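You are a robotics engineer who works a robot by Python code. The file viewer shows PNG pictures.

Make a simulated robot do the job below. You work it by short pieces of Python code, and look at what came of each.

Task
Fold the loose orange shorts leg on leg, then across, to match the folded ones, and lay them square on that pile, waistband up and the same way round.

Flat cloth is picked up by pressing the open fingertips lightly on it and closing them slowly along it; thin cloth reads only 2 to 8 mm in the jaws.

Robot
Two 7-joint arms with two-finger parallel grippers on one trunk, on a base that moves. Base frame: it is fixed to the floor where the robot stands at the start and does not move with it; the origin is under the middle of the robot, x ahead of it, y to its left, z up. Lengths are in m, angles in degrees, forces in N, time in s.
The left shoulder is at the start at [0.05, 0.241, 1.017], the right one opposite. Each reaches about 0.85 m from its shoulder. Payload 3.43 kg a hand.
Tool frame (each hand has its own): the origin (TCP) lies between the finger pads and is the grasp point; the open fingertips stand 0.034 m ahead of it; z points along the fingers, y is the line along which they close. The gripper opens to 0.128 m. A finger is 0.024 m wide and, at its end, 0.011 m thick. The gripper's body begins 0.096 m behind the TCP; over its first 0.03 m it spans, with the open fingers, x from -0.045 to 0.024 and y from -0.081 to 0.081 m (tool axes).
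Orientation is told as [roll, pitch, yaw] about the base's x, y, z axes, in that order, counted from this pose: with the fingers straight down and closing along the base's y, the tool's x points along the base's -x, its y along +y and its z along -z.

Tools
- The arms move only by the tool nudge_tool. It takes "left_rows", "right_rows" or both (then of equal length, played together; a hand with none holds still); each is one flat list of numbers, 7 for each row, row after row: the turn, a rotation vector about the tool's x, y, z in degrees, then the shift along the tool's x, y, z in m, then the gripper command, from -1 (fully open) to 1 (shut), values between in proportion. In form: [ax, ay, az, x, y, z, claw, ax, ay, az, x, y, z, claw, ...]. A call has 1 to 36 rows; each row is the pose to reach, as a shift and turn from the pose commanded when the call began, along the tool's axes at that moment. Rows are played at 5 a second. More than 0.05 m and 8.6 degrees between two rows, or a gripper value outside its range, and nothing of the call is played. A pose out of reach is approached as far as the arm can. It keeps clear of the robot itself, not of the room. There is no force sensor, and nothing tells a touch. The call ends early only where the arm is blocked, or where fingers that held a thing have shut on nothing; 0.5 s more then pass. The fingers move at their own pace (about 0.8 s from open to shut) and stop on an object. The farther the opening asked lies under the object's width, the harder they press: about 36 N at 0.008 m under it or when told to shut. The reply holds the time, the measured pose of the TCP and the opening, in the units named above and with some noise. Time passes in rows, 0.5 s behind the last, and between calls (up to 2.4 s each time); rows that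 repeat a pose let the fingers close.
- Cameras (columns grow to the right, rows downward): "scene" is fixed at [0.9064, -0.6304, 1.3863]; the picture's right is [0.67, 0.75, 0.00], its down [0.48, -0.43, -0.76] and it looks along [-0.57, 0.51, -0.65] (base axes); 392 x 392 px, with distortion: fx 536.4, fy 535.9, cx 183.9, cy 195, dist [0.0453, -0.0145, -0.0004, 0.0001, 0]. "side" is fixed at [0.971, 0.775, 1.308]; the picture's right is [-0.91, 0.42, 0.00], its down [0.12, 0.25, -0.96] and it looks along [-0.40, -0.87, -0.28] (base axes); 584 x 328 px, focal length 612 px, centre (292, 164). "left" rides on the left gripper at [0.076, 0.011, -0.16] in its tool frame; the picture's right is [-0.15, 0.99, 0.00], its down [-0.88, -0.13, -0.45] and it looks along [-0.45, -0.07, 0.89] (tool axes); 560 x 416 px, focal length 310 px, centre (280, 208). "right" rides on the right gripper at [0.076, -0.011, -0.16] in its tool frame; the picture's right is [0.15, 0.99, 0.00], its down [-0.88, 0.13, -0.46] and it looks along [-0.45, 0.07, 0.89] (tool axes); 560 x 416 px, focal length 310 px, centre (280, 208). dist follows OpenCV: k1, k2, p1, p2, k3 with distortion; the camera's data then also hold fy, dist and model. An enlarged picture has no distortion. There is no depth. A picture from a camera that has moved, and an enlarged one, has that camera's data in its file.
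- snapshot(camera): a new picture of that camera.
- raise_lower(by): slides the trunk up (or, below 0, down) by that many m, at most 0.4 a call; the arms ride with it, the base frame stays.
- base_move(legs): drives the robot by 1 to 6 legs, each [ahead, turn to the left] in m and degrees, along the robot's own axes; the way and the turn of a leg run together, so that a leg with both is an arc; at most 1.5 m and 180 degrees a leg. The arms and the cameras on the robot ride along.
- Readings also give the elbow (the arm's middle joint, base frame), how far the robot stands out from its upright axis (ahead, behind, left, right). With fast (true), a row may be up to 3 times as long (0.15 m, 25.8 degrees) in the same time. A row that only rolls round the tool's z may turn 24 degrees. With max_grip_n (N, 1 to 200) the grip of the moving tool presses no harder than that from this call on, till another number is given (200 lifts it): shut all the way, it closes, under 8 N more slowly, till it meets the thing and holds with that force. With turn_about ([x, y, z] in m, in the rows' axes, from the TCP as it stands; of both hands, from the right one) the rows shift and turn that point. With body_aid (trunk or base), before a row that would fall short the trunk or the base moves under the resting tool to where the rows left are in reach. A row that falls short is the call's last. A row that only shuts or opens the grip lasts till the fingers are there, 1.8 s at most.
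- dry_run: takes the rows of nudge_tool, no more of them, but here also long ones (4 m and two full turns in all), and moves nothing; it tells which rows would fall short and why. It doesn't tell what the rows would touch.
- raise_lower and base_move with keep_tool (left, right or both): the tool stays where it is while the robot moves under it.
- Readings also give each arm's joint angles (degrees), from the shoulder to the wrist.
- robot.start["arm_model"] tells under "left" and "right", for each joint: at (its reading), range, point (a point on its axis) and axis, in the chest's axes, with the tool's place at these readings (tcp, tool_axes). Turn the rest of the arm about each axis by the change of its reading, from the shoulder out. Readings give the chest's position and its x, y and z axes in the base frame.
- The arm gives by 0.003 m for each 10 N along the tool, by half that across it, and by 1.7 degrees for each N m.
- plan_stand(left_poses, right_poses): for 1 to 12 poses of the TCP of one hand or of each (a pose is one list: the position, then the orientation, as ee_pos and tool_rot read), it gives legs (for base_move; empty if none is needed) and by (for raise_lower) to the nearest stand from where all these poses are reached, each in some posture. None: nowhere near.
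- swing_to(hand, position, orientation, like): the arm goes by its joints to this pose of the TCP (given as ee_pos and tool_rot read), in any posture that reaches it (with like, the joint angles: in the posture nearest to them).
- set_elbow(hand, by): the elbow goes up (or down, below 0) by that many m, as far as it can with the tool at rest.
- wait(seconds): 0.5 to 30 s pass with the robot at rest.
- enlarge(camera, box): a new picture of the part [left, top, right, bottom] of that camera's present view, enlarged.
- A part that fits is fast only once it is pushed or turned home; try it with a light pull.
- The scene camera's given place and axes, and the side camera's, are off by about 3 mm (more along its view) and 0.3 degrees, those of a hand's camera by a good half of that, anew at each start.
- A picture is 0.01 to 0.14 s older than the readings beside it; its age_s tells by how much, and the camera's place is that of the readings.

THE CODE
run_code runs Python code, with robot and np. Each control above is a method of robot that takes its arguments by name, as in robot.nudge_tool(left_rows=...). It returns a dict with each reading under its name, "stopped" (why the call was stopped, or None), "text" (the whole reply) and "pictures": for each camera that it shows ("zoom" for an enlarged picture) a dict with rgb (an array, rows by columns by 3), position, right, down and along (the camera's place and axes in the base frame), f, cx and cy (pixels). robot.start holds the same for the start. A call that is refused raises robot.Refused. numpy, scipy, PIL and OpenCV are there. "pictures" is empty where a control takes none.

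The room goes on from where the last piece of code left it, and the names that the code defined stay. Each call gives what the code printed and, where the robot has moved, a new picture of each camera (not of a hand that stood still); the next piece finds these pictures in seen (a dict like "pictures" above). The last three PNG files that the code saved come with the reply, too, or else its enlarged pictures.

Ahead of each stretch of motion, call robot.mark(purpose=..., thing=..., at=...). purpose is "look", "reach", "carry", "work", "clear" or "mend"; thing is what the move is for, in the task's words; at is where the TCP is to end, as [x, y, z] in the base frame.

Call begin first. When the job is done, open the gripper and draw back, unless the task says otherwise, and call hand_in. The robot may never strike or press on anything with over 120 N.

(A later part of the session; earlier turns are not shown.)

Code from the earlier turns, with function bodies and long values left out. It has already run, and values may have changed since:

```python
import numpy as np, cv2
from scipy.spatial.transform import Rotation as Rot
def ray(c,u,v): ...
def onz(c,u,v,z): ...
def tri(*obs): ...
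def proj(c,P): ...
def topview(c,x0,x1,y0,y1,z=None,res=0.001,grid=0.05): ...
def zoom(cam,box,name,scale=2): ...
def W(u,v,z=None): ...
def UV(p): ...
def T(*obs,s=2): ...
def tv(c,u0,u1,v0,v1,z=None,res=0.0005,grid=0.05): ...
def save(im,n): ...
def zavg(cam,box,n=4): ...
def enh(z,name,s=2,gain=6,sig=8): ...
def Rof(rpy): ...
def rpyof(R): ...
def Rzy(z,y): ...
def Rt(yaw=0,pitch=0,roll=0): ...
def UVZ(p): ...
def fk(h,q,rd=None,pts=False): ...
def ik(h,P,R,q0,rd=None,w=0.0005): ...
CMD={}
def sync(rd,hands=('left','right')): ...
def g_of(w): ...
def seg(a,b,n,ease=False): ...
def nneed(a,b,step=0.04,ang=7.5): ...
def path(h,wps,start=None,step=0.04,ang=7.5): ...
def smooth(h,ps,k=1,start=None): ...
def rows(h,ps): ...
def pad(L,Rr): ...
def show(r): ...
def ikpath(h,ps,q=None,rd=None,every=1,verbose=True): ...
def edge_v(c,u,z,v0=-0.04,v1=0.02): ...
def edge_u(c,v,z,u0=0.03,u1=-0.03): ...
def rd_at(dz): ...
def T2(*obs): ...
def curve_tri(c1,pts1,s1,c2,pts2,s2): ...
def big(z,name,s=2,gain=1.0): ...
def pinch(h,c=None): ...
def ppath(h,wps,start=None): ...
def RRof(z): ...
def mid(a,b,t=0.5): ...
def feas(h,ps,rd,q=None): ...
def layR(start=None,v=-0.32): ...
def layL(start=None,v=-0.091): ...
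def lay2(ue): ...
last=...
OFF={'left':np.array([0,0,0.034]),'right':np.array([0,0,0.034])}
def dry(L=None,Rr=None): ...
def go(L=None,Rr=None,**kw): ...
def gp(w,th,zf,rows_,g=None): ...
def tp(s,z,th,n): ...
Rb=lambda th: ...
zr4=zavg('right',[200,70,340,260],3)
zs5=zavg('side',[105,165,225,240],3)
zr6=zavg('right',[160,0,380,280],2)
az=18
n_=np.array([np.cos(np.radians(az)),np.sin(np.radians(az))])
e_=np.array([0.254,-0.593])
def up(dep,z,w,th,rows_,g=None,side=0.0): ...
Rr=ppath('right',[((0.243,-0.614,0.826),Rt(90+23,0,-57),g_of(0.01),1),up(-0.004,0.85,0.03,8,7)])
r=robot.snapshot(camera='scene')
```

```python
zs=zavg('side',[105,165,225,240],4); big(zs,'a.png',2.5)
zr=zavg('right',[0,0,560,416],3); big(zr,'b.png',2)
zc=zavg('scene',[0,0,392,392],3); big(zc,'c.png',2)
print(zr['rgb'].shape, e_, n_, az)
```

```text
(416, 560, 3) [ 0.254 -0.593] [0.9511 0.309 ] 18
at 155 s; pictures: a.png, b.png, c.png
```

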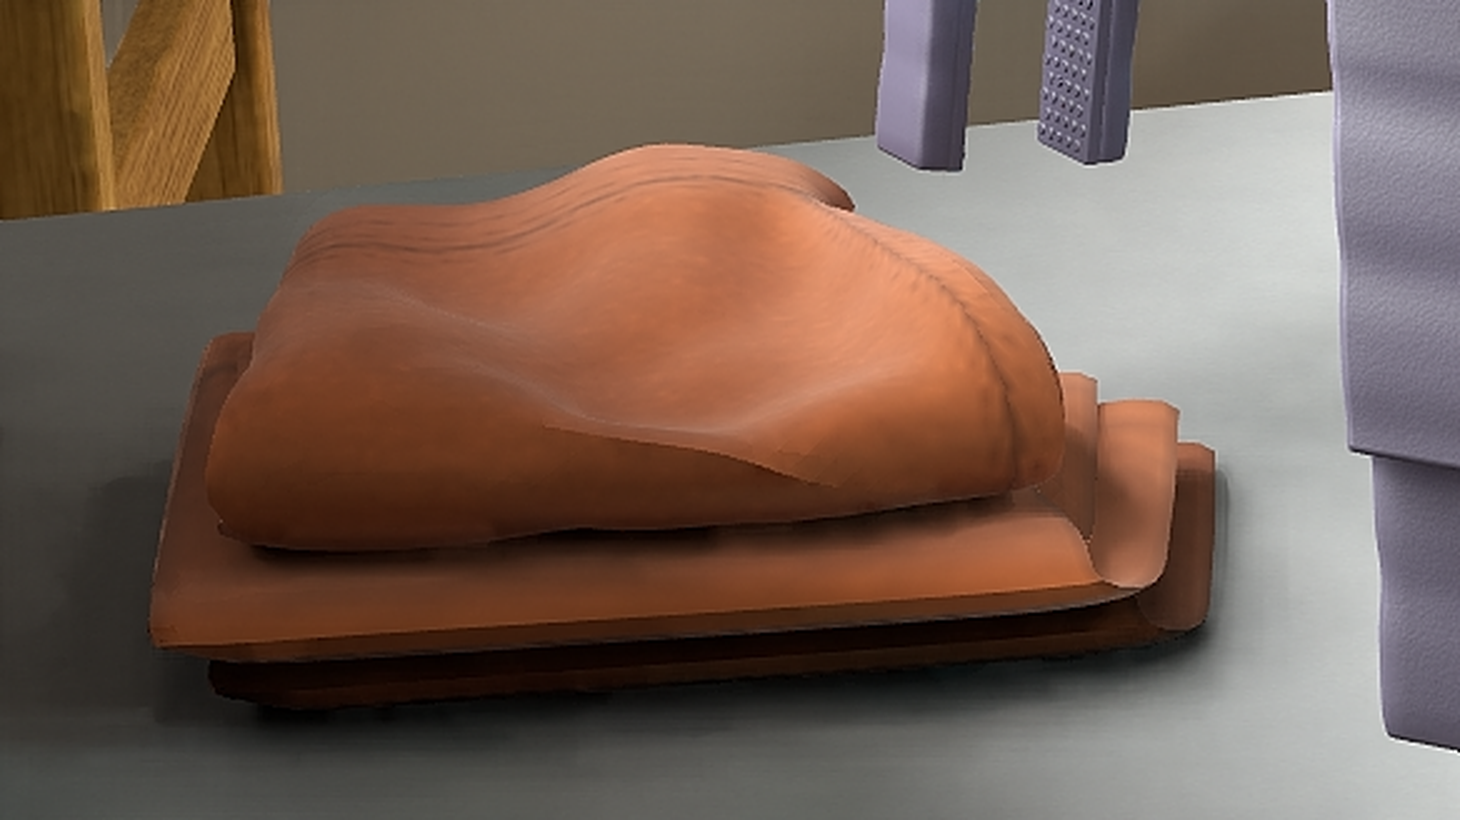

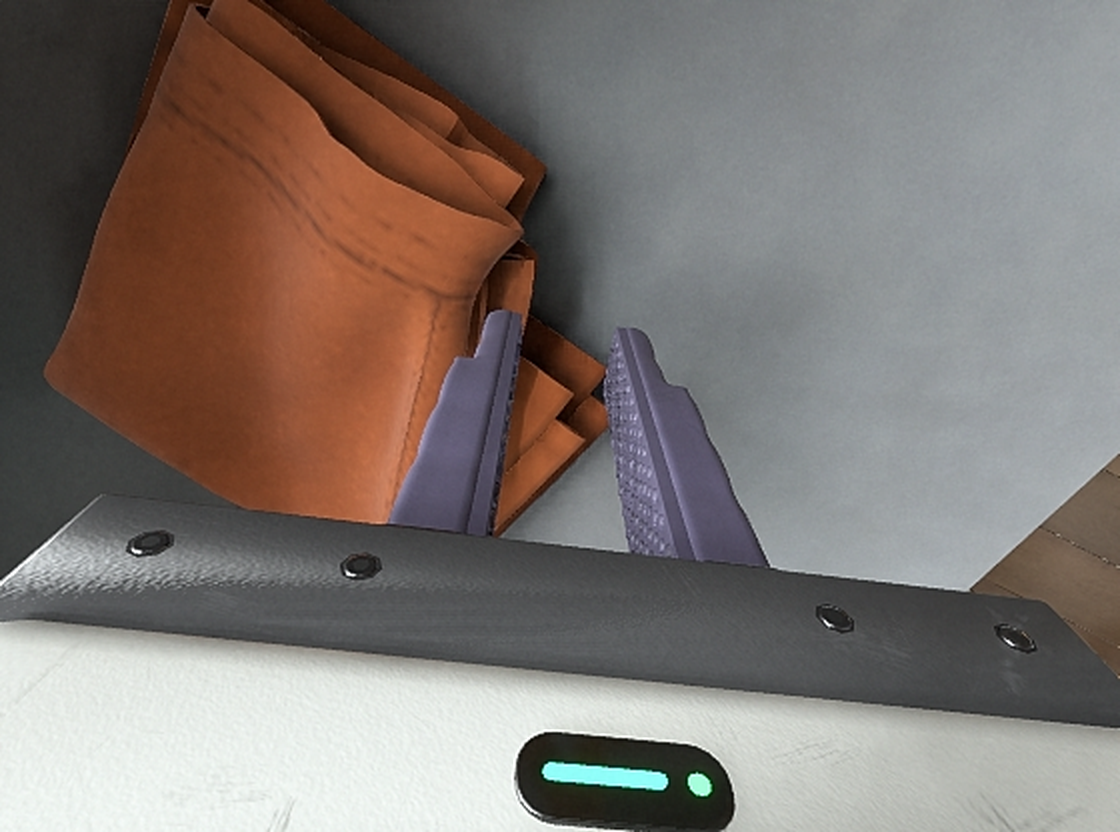

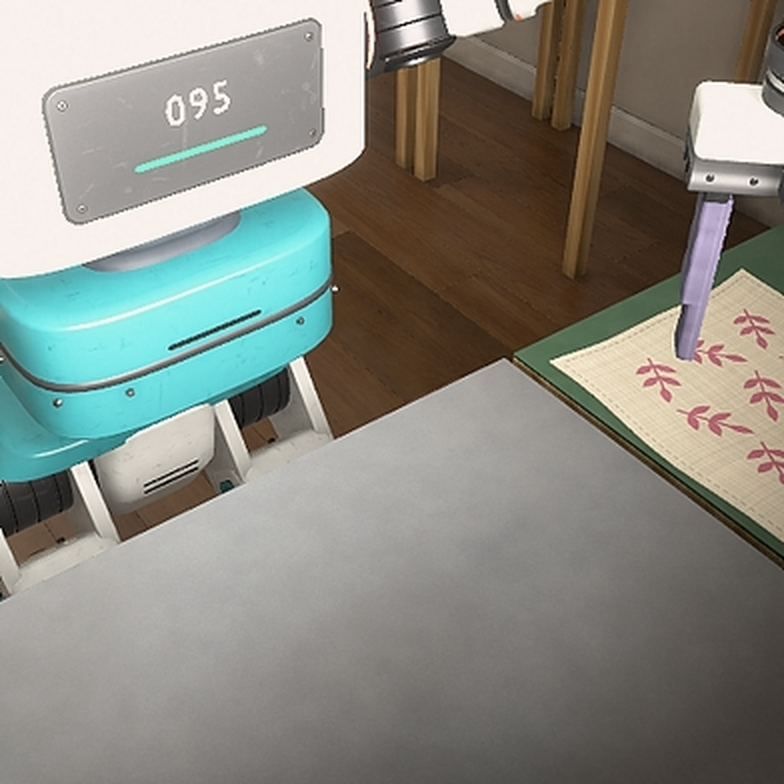

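```python
zr8=zavg('right',[190,80,330,260],4); big(zr8,'a.png',2.5,1.3)
print(zr8['rgb'].shape)
im=tv(zr,0.15,0.47,-0.70,-0.40,z=0.815,res=0.0004); save(np.clip(im*1.2,0,255).astype(np.uint8),'b.png')
print(last['text'][:1200] if isinstance(last,dict) else last)
```

```text
(416, 560, 3)
t: 155.0
left_ee_pos: [0.6579, -0.0737, 0.9802]
left_tool_rot: [-0.1, 0.1, -51.0]
left_grip_width: 0.0692
left_joint angles: [117.6, 46.2, -97.9, 98.3, 110.8, -99.4, 7.0]
left_elbow: [0.486, 0.166, 1.161]
right_ee_pos: [0.5866, -0.6498, 0.8796]
right_tool_rot: [-7.8, -0.1, 101.9]
right_grip_width: 0.0297
right_joint angles: [115.8, 72.4, -109.6, 111.6, -83.7, 84.7, 110.8]
right_elbow: [0.292, -0.802, 1.1]
right joints allow a turn about the tool's z of: [60.0, -280.0]
trunk travel left (down, up): [-0.228, 0.173]
robot x, y, heading: [0.1921, -0.2576, -5.4]
stands out: [0.51, 0.28, 0.52, 0.6]
chest position: [0.1902, -0.2585, 1.057]
chest axes: [[0.9954, -0.096, 0.0001], [0.096, 0.9954, 0.0], [-0.0001, 0.0, 1.0]]
at 155 s; pictures: a.png, b.png
```

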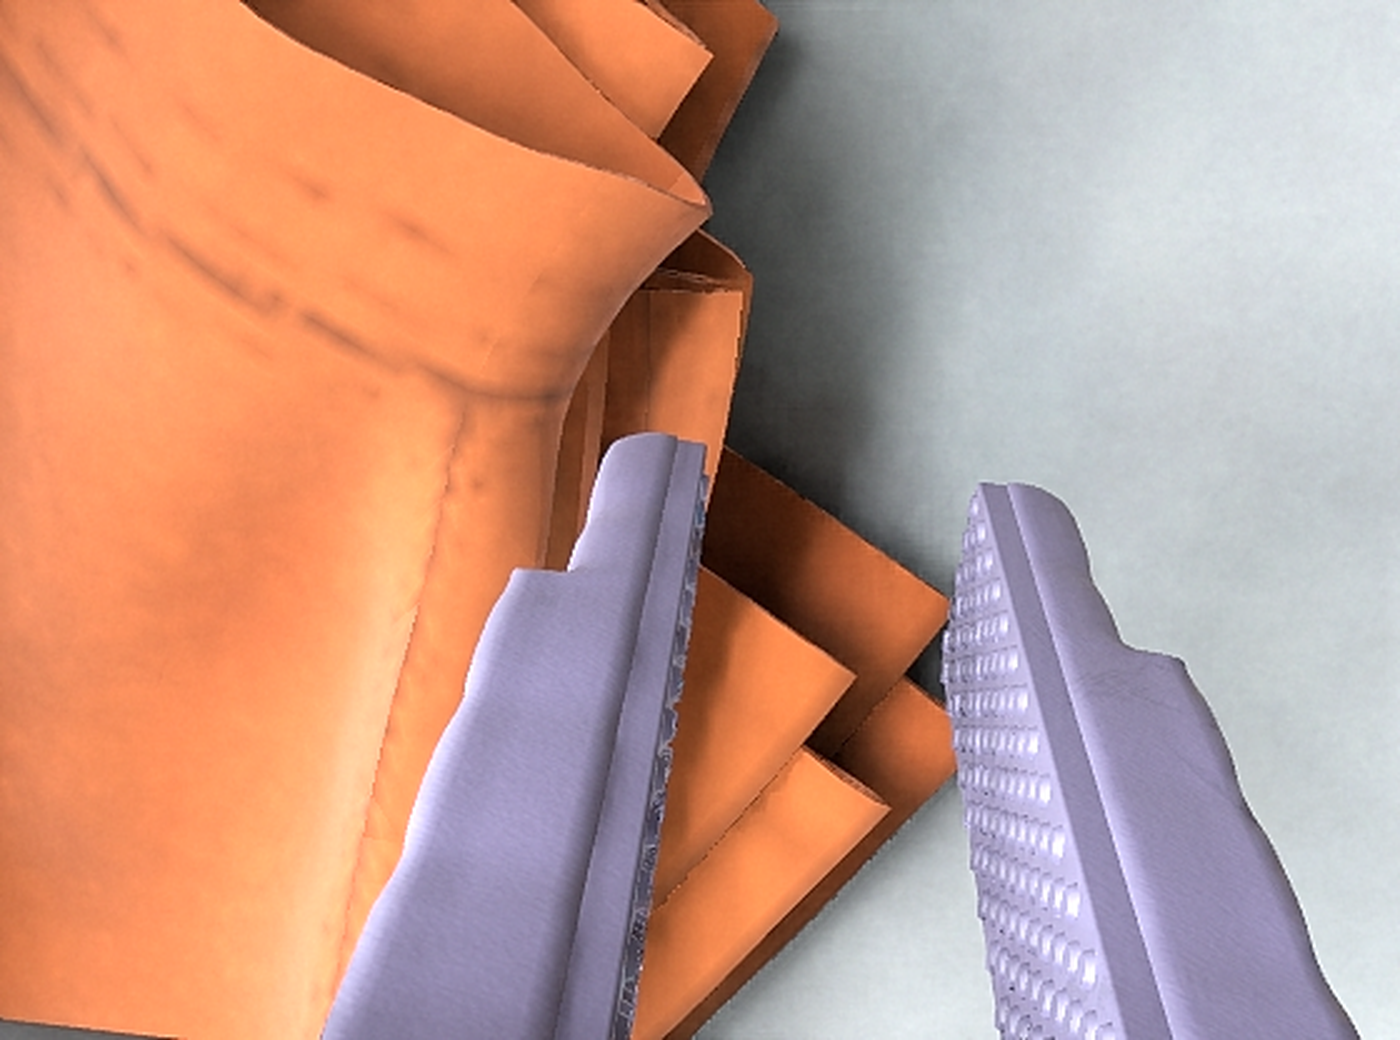

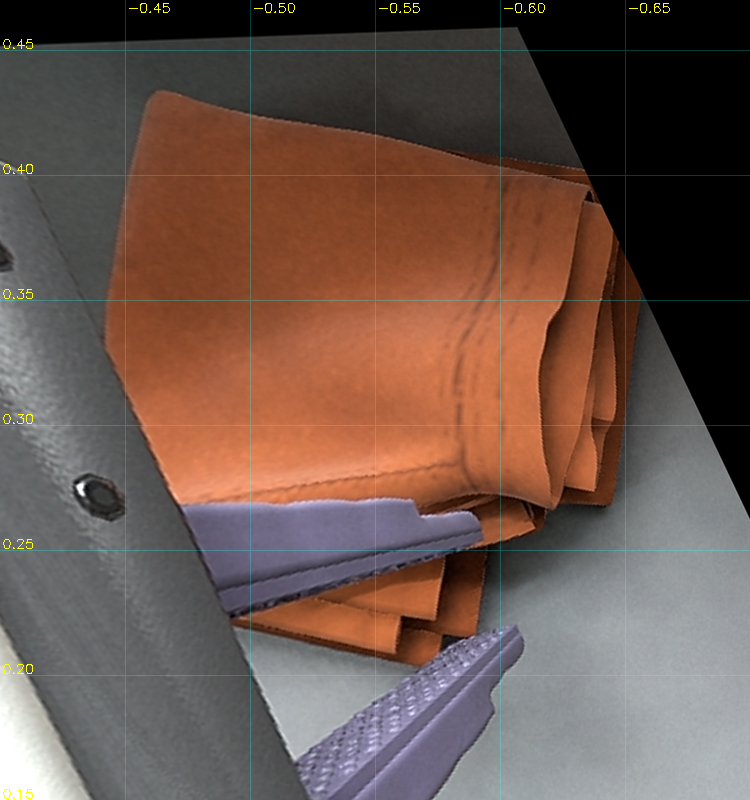

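```python
dz=0.002
wps=[up(0.002,0.8235+dz,0.03,8,4),up(0.018,0.820+dz,0.034,8,3),up(0.018,0.8135+dz,0.034,8,2)]
rows=ppath('right',wps)
for p,R,g in rows[-3:]:
    w=0.034
    c=p+R@np.array([0,0,0.034])
    print(UVZ(c+R@np.array([0,w/2,0])).round(4),UVZ(c-R@np.array([0,w/2,0])).round(4))
robot.mark(purpose='mend',thing='tucked-in leg hems of the orange shorts',at=list(map(float,rows[-1][0])))
r=go(None,rows); show(r)
zr9=zavg('right',[190,80,330,260],3); big(zr9,'a.png',2,1.3)
zs9=zavg('side',[105,165,225,240],3); big(zs9,'b.png',2.5,1.2)
```

```text
[ 0.2391 -0.5978  0.8173] [ 0.2711 -0.5874  0.822 ]
[ 0.2391 -0.5978  0.814 ] [ 0.2711 -0.5874  0.8188]
[ 0.2391 -0.5978  0.8108] [ 0.2711 -0.5874  0.8155]
Traceback (most recent call last):
  File "code82", line 10, in <module>
    r=go(None,rows); show(r)
  File "code43", line 12, in go
    if not dry(L,Rr): print('NOT MOVED');return None
           ~~~^^^^^^
  File "code43", line 8, in dry
    if Rr:kw['right_rows']=rows('right',[Rr[i] for i in idx])
                           ~~~~^^^^^^^^^^^^^^^^^^^^^^^^^^^^^^
TypeError: 'list' object is not callable
at 155 s; pictures: none, as the robot has not moved
```

```python
ROWS_=rows
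def rows(h,ps):
    p0,r0,_=CMD[h];o=[]
    for p,r,g in ps: o+=list(Rot.from_matrix(r0.T@r).as_rotvec(degrees=True))+list(r0.T@(p-p0))+[g]
    return [float(x) for x in o]
robot.mark(purpose='mend',thing='tucked-in leg hems of the orange shorts',at=list(map(float,ROWS_[-1][0])))
r=go(None,ROWS_)
zr9=zavg('right',[190,80,330,260],3); big(zr9,'a.png',2,1.3)
zs9=zavg('side',[105,165,225,240],3); big(zs9,'b.png',2.5,1.2)
```

```text
9 rows; every row is in reach
t 157.0 stopped None chest z 1.0571
left uvz [ 0.2401 -0.019   0.9804] rot [-0.1, 0.1, -51.0] w 0.0692 q [117.6, 46.2, -97.8, 98.3, 110.8, -99.4, 7.0] elb [0.0439 0.2008 1.161 ] err [0.0002 0.001  0.0004]
right uvz [ 0.2498 -0.5934  0.8463] rot [-8.1, -0.1, 102.0] w 0.0337 q [110.7, 69.3, -110.6, 108.7, -86.4, 78.9, 110.8] elb [-0.0278 -0.7753  1.095 ] err [-0.0008  0.0008 -0.0005]
at 157 s; pictures: scene, right, side, a.png, b.png
```

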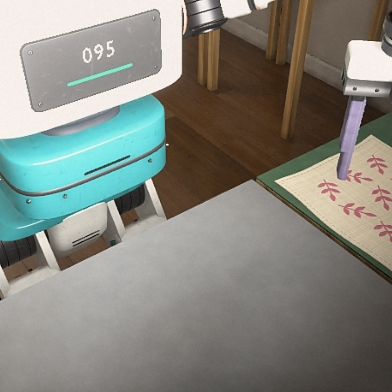

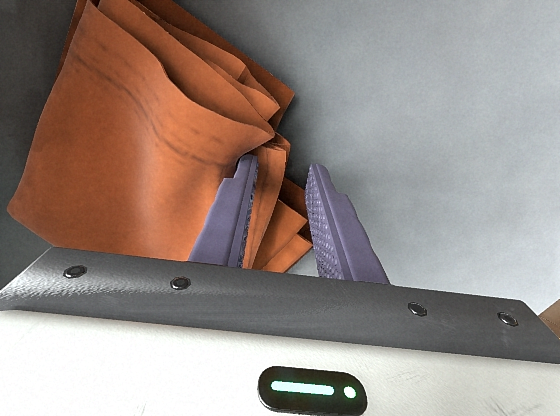

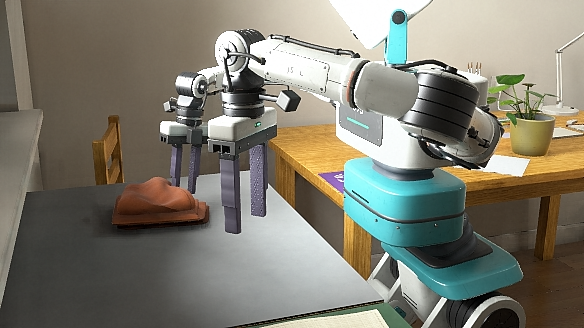

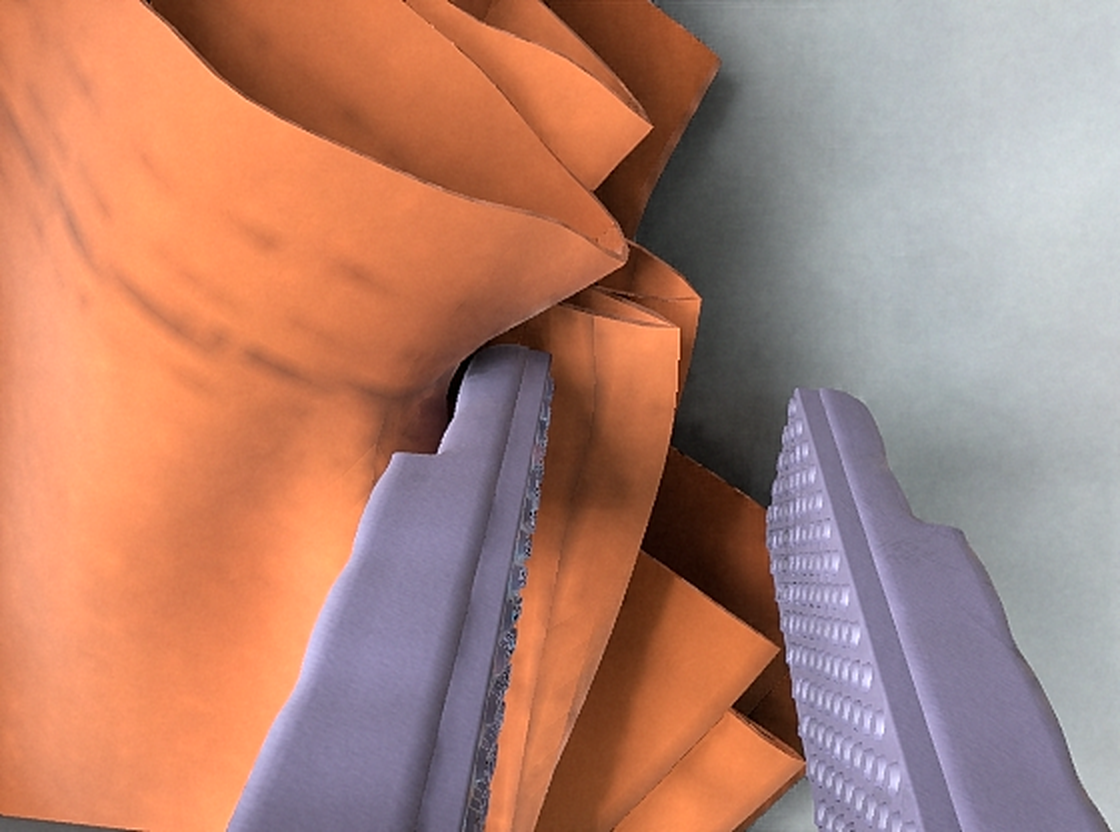

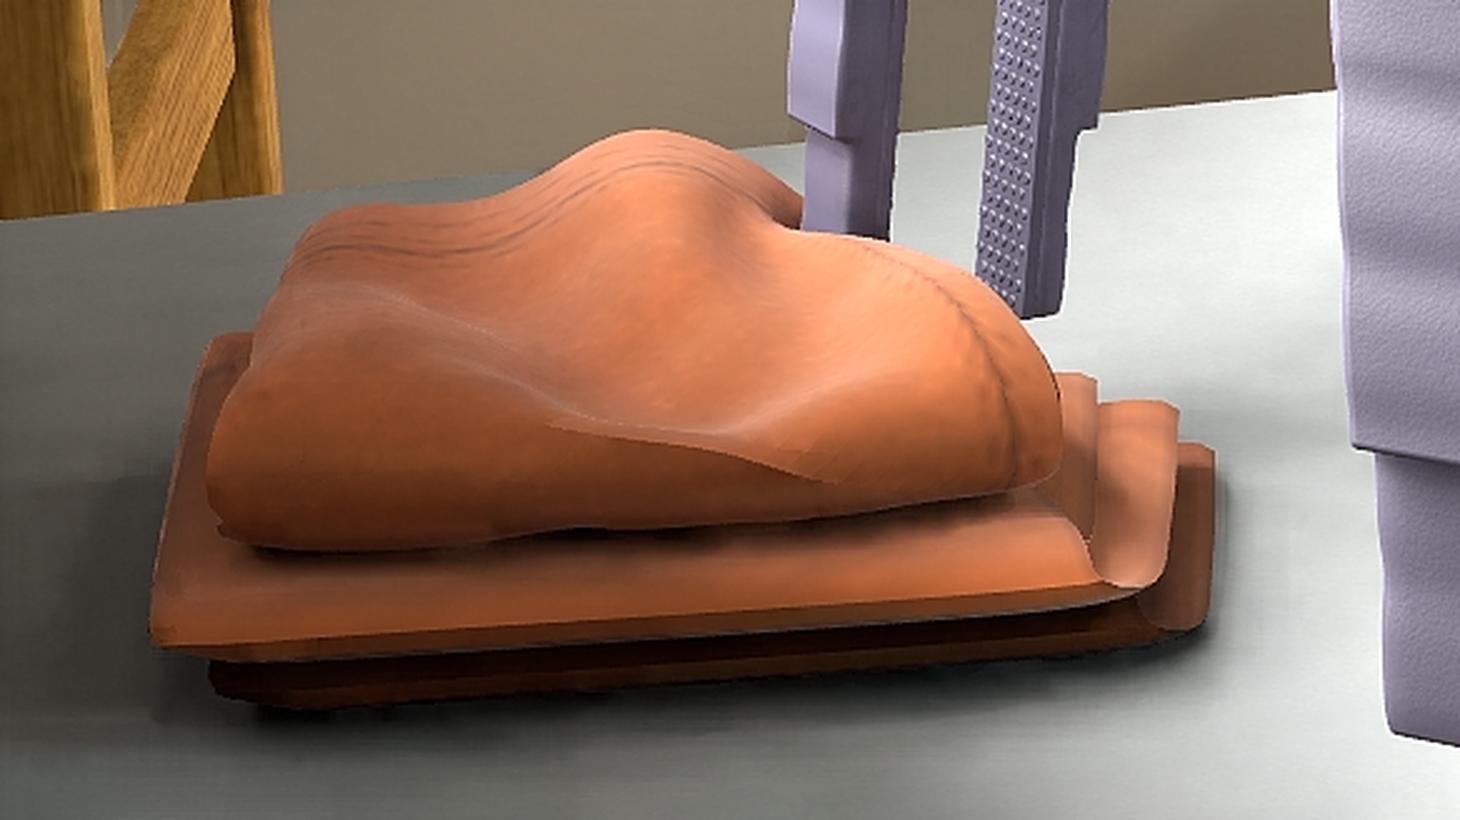

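```python
wps=[up(0.018,0.8148,0.029,10,1),up(0.018,0.8146,0.024,12,1),up(0.018,0.8144,0.019,14,1),up(0.018,0.8142,0.014,15,1),up(0.018,0.8142,0.009,15,1),up(0.018,0.8142,0.005,15,1,g=1.0),up(0.018,0.8142,0.005,15,1,g=1.0)]
ps=ppath('right',wps)
robot.mark(purpose='mend',thing='tucked-in leg hems of the orange shorts',at=list(map(float,ps[-1][0])))
r=go(None,ps)
zr10=zavg('right',[190,80,330,260],3); big(zr10,'a.png',2,1.3)
zs10=zavg('side',[105,165,225,240],3); big(zs10,'b.png',2.5,1.2)
```

```text
7 rows; every row is in reach
t 158.5 stopped None chest z 1.0571
left uvz [ 0.2395 -0.0188  0.9805] rot [-0.1, 0.0, -51.0] w 0.0692 q [117.6, 46.3, -97.9, 98.3, 110.8, -99.4, 7.0] elb [0.0439 0.2008 1.161 ] err [-0.0003  0.0013  0.0005]
right uvz [ 0.2583 -0.5896  0.85  ] rot [-15.3, 0.1, 102.1] w 0.0039 q [110.2, 72.9, -109.6, 112.7, -90.5, 73.3, 112.0] elb [-0.045  -0.7832  1.088 ] err [-0.002   0.0015  0.0036]
at 159 s; pictures: scene, right, side, a.png, b.png
```

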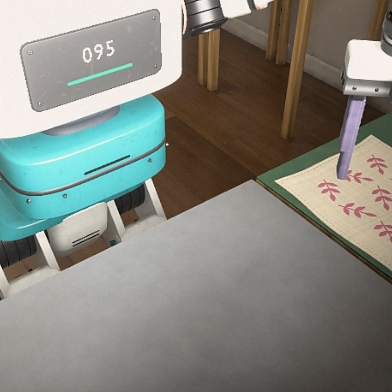

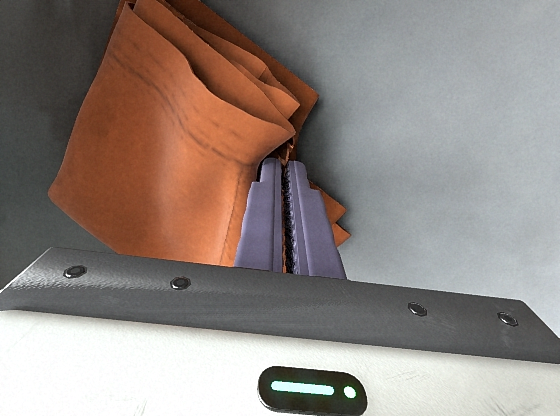

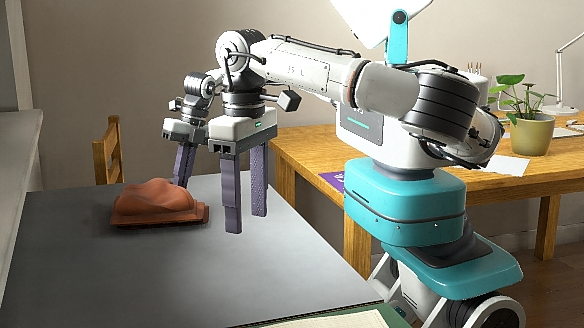

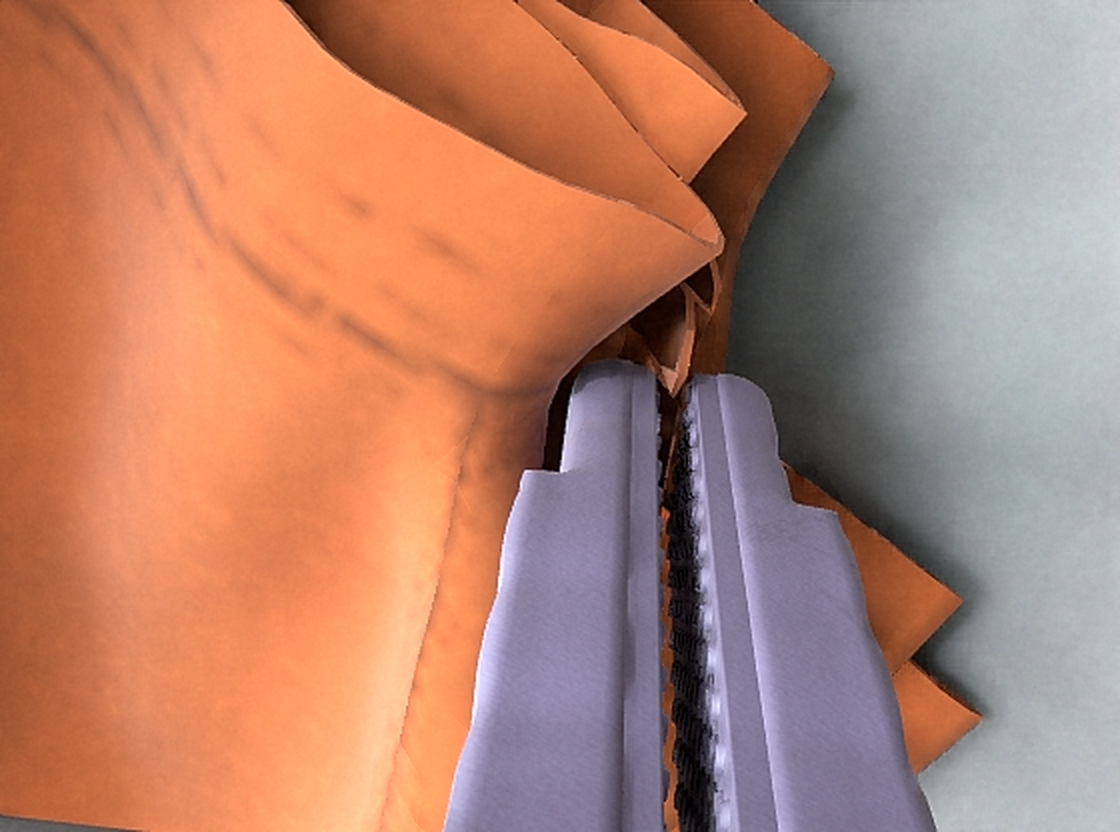

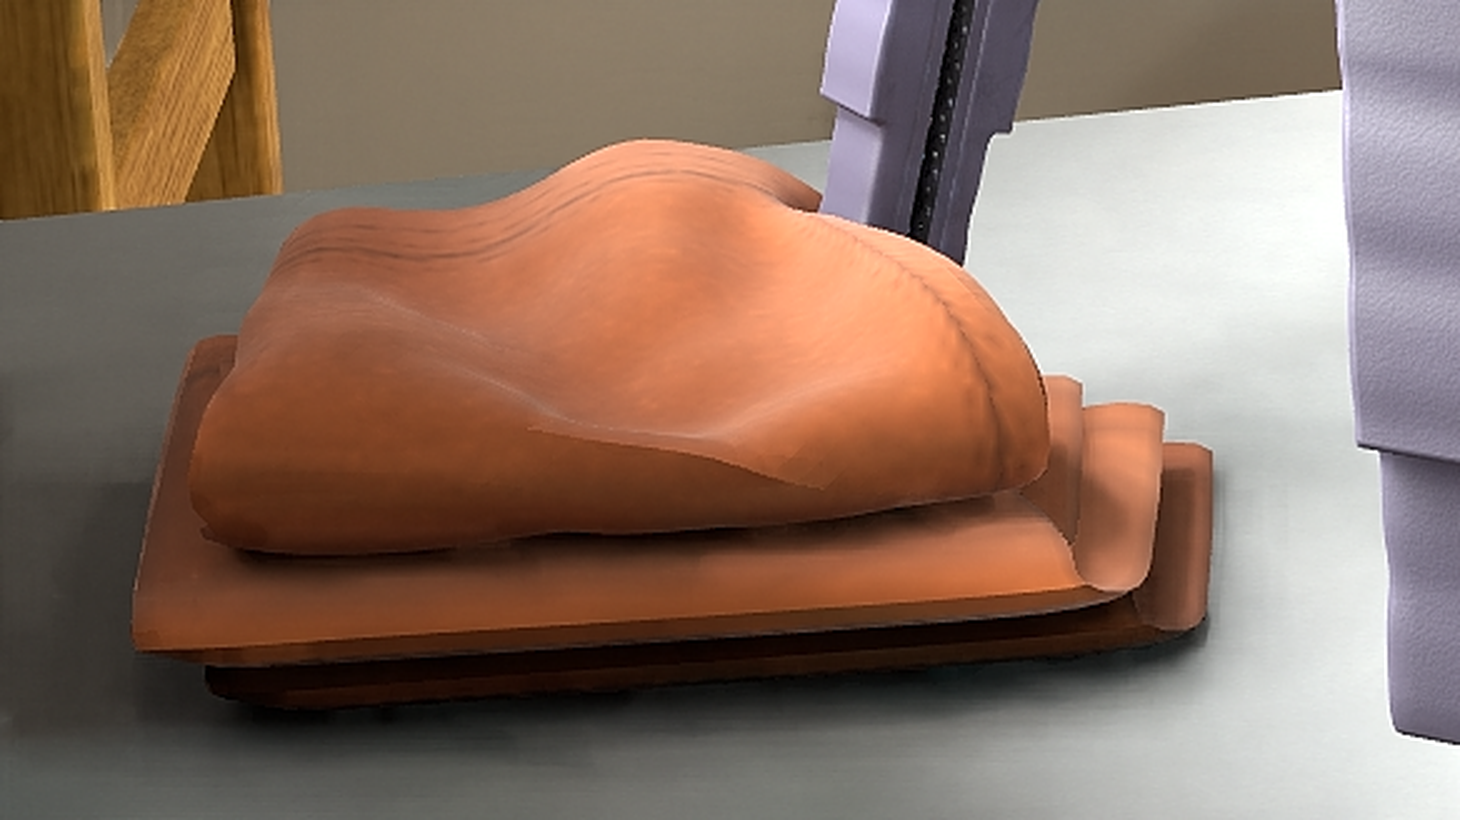

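```python
c0=UVZ(CMD['right'][0]+CMD['right'][1]@OFF['right']); print(c0, OFF['right'])
ps=ppath('right',[((c0[0]-0.018,c0[1]-0.008,c0[2]+0.001),None,1.0,5)])
robot.mark(purpose='mend',thing='upper folded pair of the pile, slid back to its place',at=list(map(float,ps[-1][0])))
r=go(None,ps)
zr11=zavg('right',[190,80,330,260],3); big(zr11,'a.png',2,1.3)
zs11=zavg('side',[105,165,225,240],3); big(zs11,'b.png',2.5,1.2)
```

```text
[ 0.2688 -0.5882  0.8136] [0.    0.    0.034]
5 rows; every row is in reach
t 160.0 stopped None chest z 1.057
left uvz [ 0.2401 -0.0188  0.9803] rot [-0.2, 0.1, -51.0] w 0.0692 q [117.6, 46.2, -97.8, 98.3, 110.8, -99.4, 7.0] elb [0.0439 0.2008 1.161 ] err [0.0002 0.0012 0.0003]
right uvz [ 0.2446 -0.5972  0.8504] rot [-16.1, 0.0, 101.8] w 0.0034 q [110.4, 76.8, -109.2, 115.8, -91.4, 73.7, 111.7] elb [-0.0634 -0.7902  1.082 ] err [0.0024 0.0015 0.003 ]
at 160 s; pictures: scene, right, side, a.png, b.png
```

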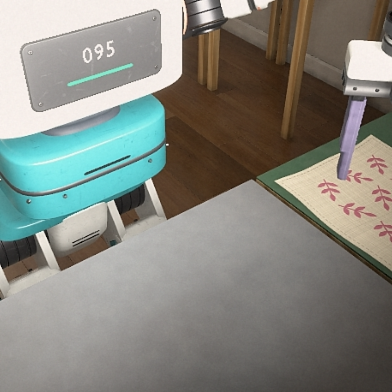

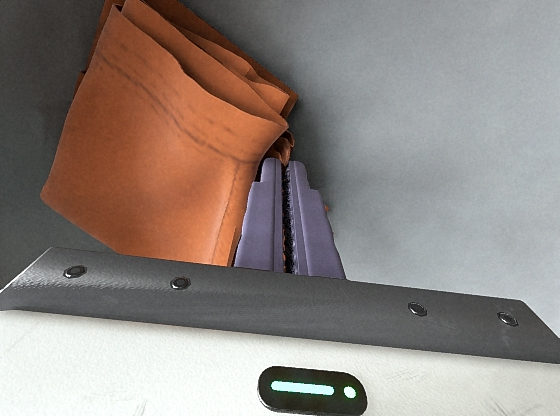

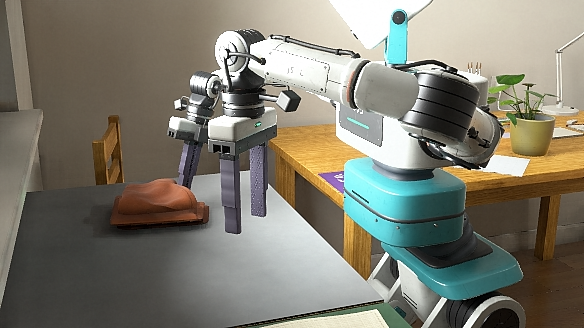

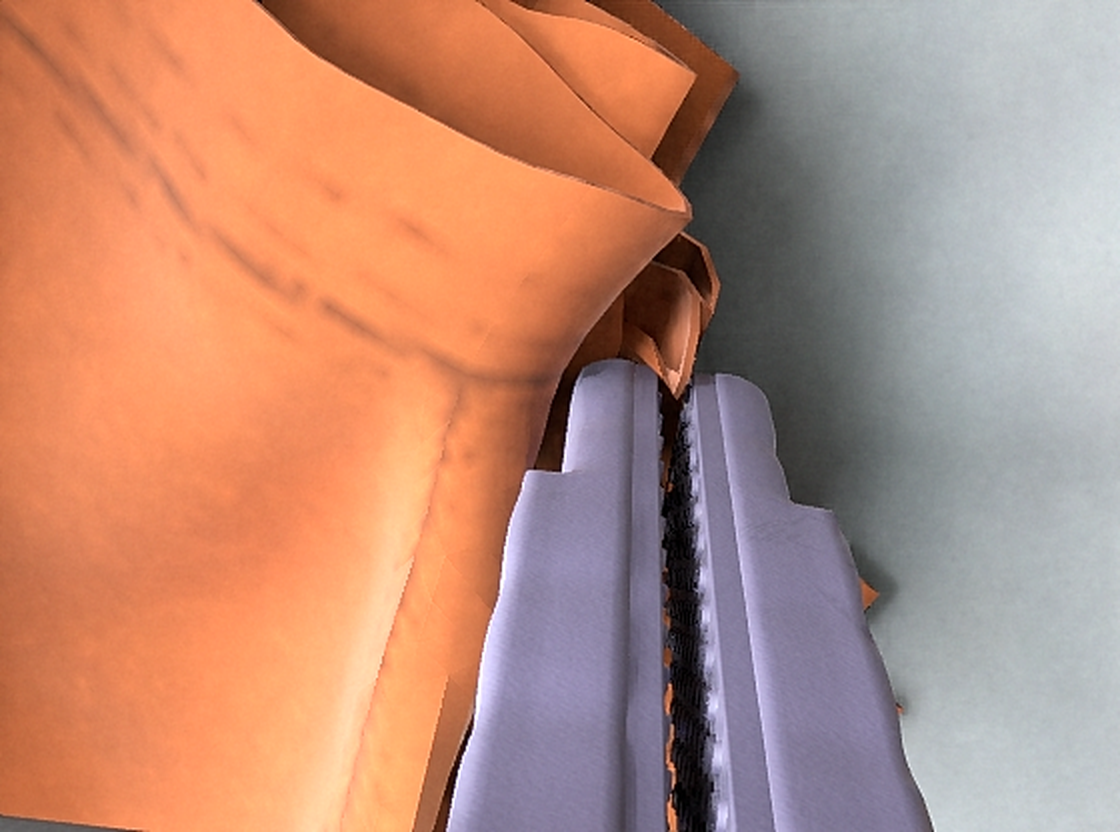

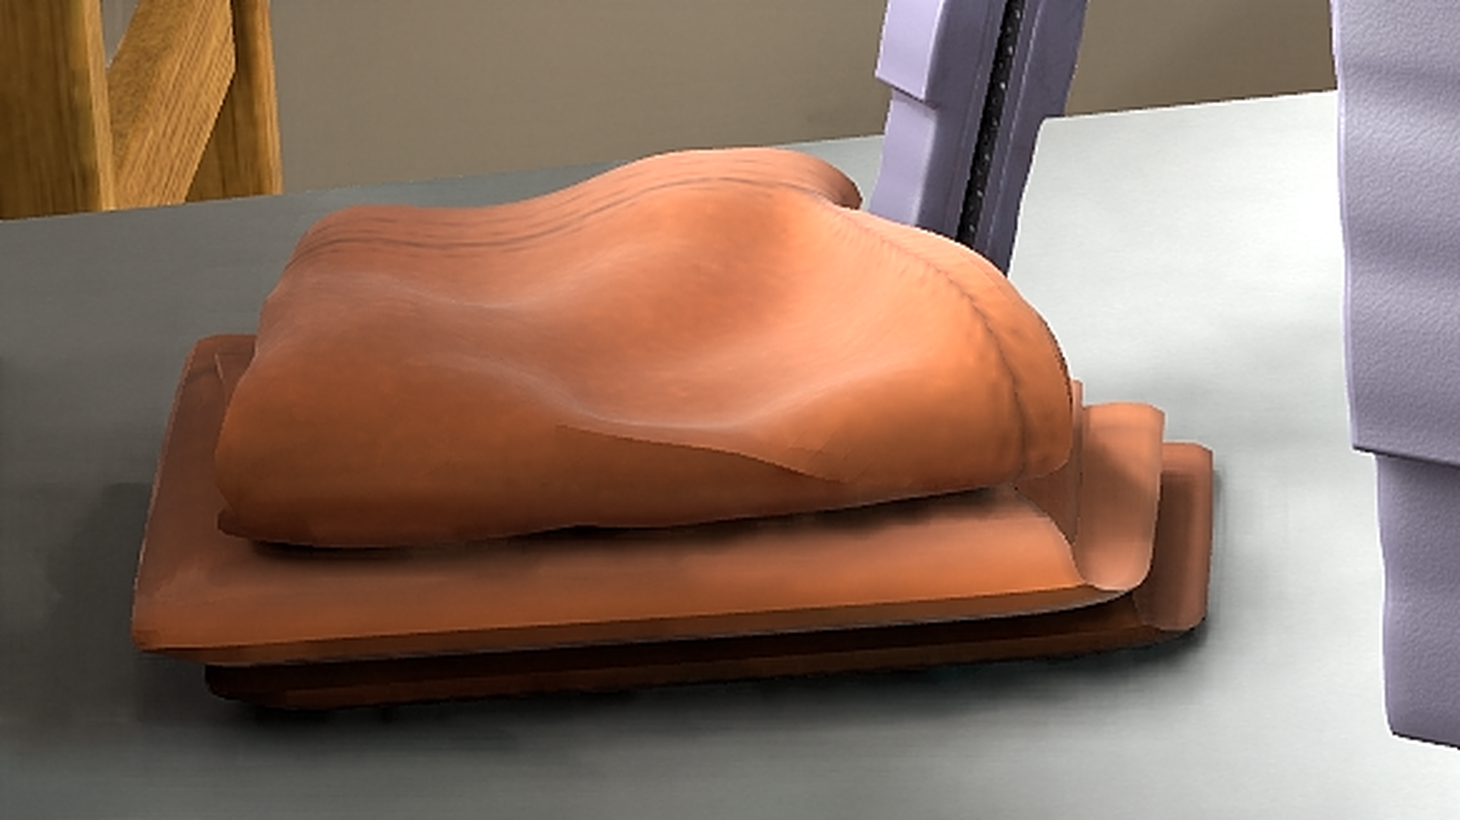

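```python
ps=ppath('right',[((0.249,-0.593,0.823),None,1.0,2),((0.228,-0.574,0.825),Rt(100,0,-15),1.0,5)])
robot.mark(purpose='mend',thing='tucked-in leg hems of the orange shorts',at=list(map(float,ps[-1][0])))
r=go(None,ps)
zr12=zavg('right',[190,80,330,260],3); big(zr12,'a.png',2,1.3)
zs12=zavg('side',[105,165,225,240],3); big(zs12,'b.png',2.5,1.2)
zr12f=zavg('right',[0,0,560,416],3); big(zr12f,'c.png',2,1.3)
```

```text
7 rows; every row is in reach
t 161.9 stopped None chest z 1.057
left uvz [ 0.2404 -0.0193  0.9803] rot [-0.1, 0.1, -51.0] w 0.0692 q [117.6, 46.2, -97.8, 98.3, 110.8, -99.4, 7.0] elb [0.0439 0.2008 1.161 ] err [0.0005 0.0007 0.0003]
right uvz [ 0.2185 -0.5747  0.8553] rot [-15.2, 0.0, 93.9] w 0.0029 q [111.1, 76.7, -108.0, 123.4, -93.8, 77.3, 127.7] elb [-0.0634 -0.7902  1.084 ] err [-0.0007  0.0009 -0.0025]
at 162 s; pictures: scene, right, side, a.png, b.png, c.png
```

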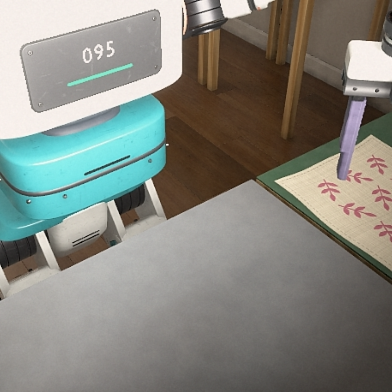

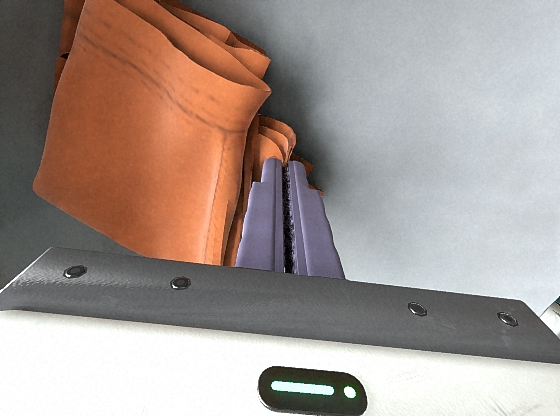

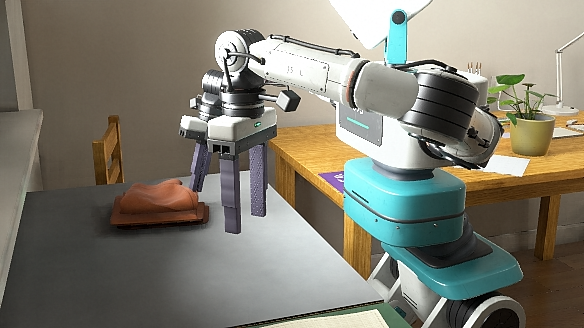

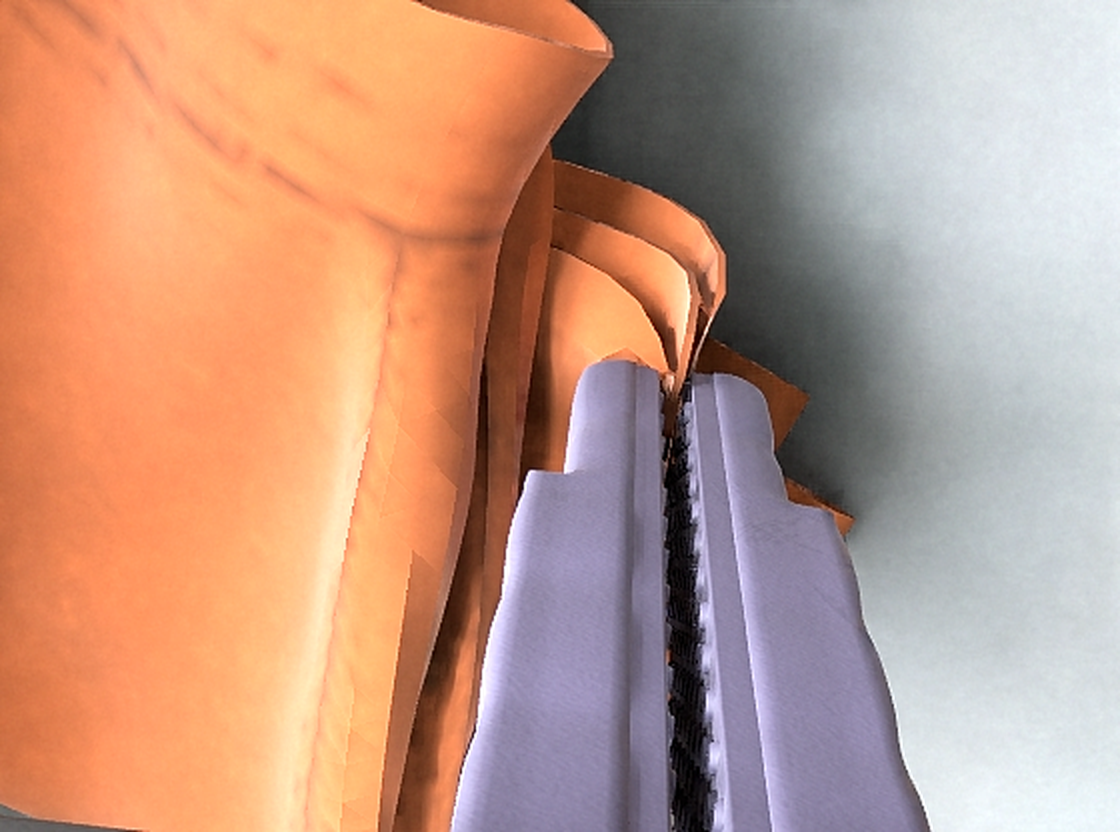

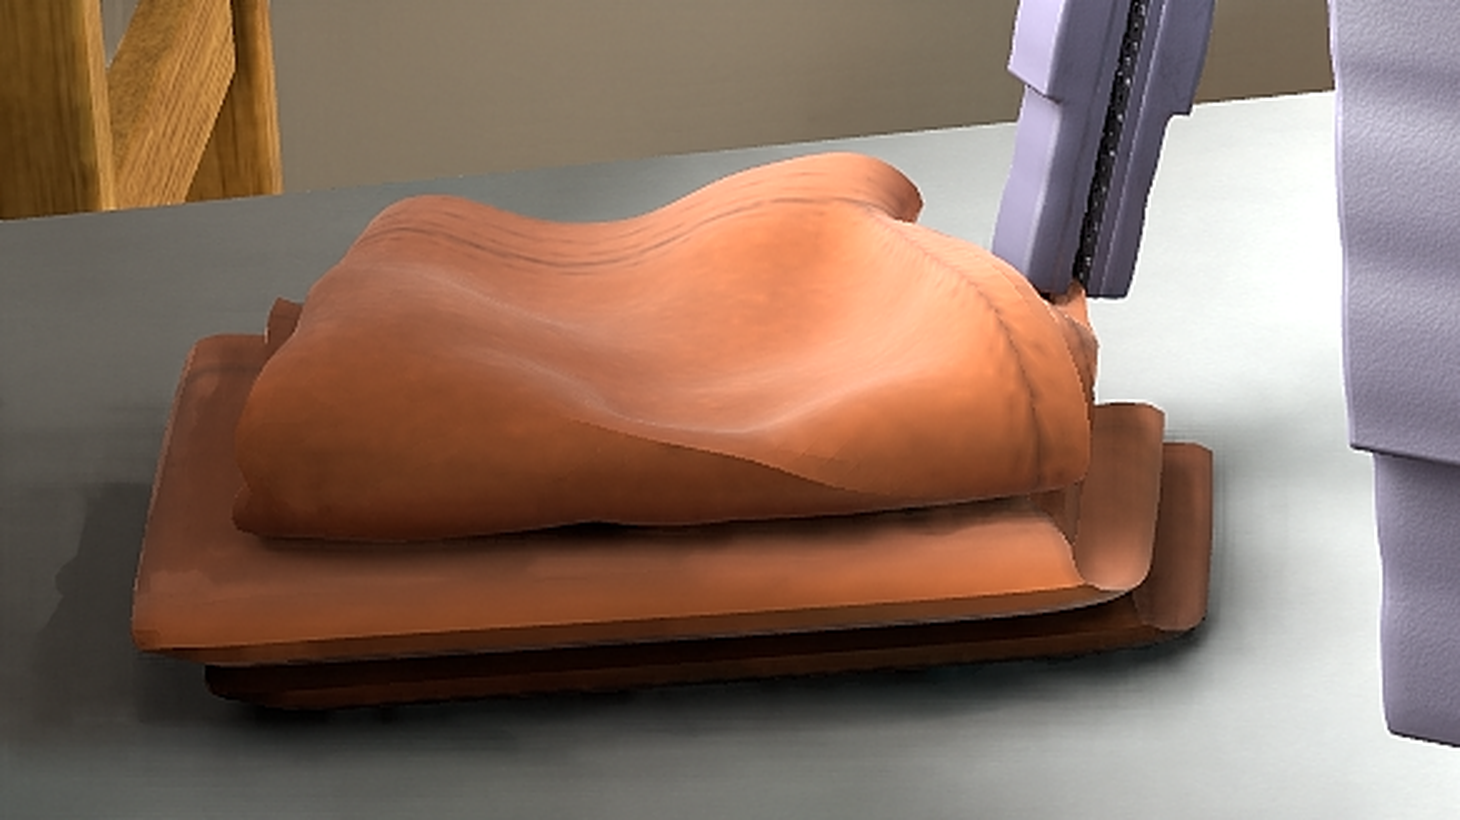

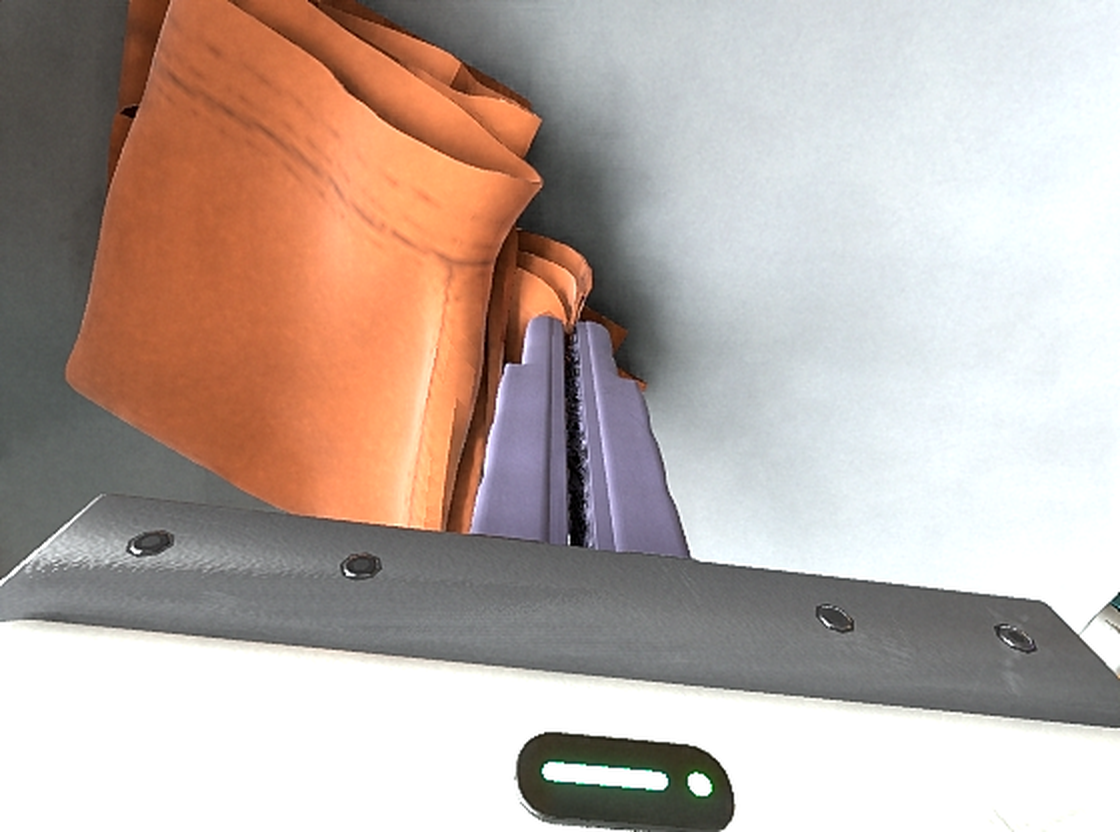

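```python
print('waist outer top',T2((zr12f,541,181,2),(zs12,920,205,2.5)))
for z in (0.81,0.82,0.83,0.84):
    print(z,'fold inner R',UVZ(onz(zr12f,66/2,378/2,z)).round(3),'S',UVZ(onz(zs12,236/2.5,440/2.5,z)).round(3), 'Sbot',UVZ(onz(zs12,234/2.5,520/2.5,z)).round(3),'fold outer S',UVZ(onz(zs12,1088/2.5,478/2.5,z)).round(3),'leg inner',UVZ(onz(zs12,275/2.5,300/2.5,z)).round(3),UVZ(onz(zr12f,120/2,112/2,z)).round(3))
for z in (0.80,0.805,0.808):
    print(z,'pair fold inner',UVZ(onz(zs12,134/2.5,630/2.5,z)).round(3),'waist inner',UVZ(onz(zs12,198/2.5,338/2.5,z)).round(3),'hem',UVZ(onz(zs12,1163/2.5,408/2.5,z)).round(3))
    print(z,' orig fold inner',UVZ(onz(zs12,245/2.5,612/2.5,z)).round(3),'waist inner',UVZ(onz(zs12,262/2.5,320/2.5,z)).round(3),'hem',UVZ(onz(zs12,1228/2.5,375/2.5,z)).round(3))
for z in (0.785,0.79):
    print(z,'low fold inner',UVZ(onz(zs12,207/2.5,680/2.5,z)).round(3),'hem',UVZ(onz(zs12,1212/2.5,447/2.5,z)).round(3))
im=tv(zr12f,0.15,0.47,-0.70,-0.40,z=0.825,res=0.0004); save(np.clip(im*1.2,0,255).astype(np.uint8),'b.png')
```

```text
waist outer top (array([ 0.2497, -0.6243,  0.8298]), [0.0012, 0.0012])
0.81 fold inner R [ 0.447 -0.46   0.81 ] S [ 0.409 -0.569  0.81 ] Sbot [ 0.412 -0.518  0.81 ] fold outer S [ 0.238 -0.486  0.81 ] leg inner [ 0.394 -0.663  0.81 ] [ 0.412 -0.589  0.81 ]
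0.82 fold inner R [ 0.434 -0.469  0.82 ] S [ 0.41 -0.54  0.82] Sbot [ 0.413 -0.491  0.82 ] fold outer S [ 0.242 -0.459  0.82 ] leg inner [ 0.395 -0.633  0.82 ] [ 0.402 -0.592  0.82 ]
0.83 fold inner R [ 0.422 -0.479  0.83 ] S [ 0.411 -0.512  0.83 ] Sbot [ 0.414 -0.463  0.83 ] fold outer S [ 0.247 -0.432  0.83 ] leg inner [ 0.397 -0.602  0.83 ] [ 0.391 -0.596  0.83 ]
0.84 fold inner R [ 0.41  -0.489  0.84 ] S [ 0.412 -0.483  0.84 ] Sbot [ 0.415 -0.436  0.84 ] fold outer S [ 0.251 -0.405  0.84 ] leg inner [ 0.398 -0.572  0.84 ] [ 0.381 -0.599  0.84 ]
0.8 pair fold inner [ 0.435 -0.487  0.8  ] waist inner [ 0.412 -0.672  0.8  ] hem [ 0.209 -0.552  0.8  ]
0.8  orig fold inner [ 0.413 -0.49   0.8  ] waist inner [ 0.397 -0.68   0.8  ] hem [ 0.191 -0.57   0.8  ]
0.805 pair fold inner [ 0.435 -0.474  0.805] waist inner [ 0.412 -0.657  0.805] hem [ 0.212 -0.539  0.805]
0.805  orig fold inner [ 0.413 -0.477  0.805] waist inner [ 0.397 -0.665  0.805] hem [ 0.194 -0.556  0.805]
0.808 pair fold inner [ 0.435 -0.466  0.808] waist inner [ 0.412 -0.648  0.808] hem [ 0.213 -0.53   0.808]
0.808  orig fold inner [ 0.413 -0.469  0.808] waist inner [ 0.398 -0.656  0.808] hem [ 0.195 -0.547  0.808]
0.785 low fold inner [ 0.421 -0.493  0.785] hem [ 0.196 -0.565  0.785]
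0.79 low fold inner [ 0.422 -0.48   0.79 ] hem [ 0.199 -0.551  0.79 ]
at 162 s; pictures: b.png
```

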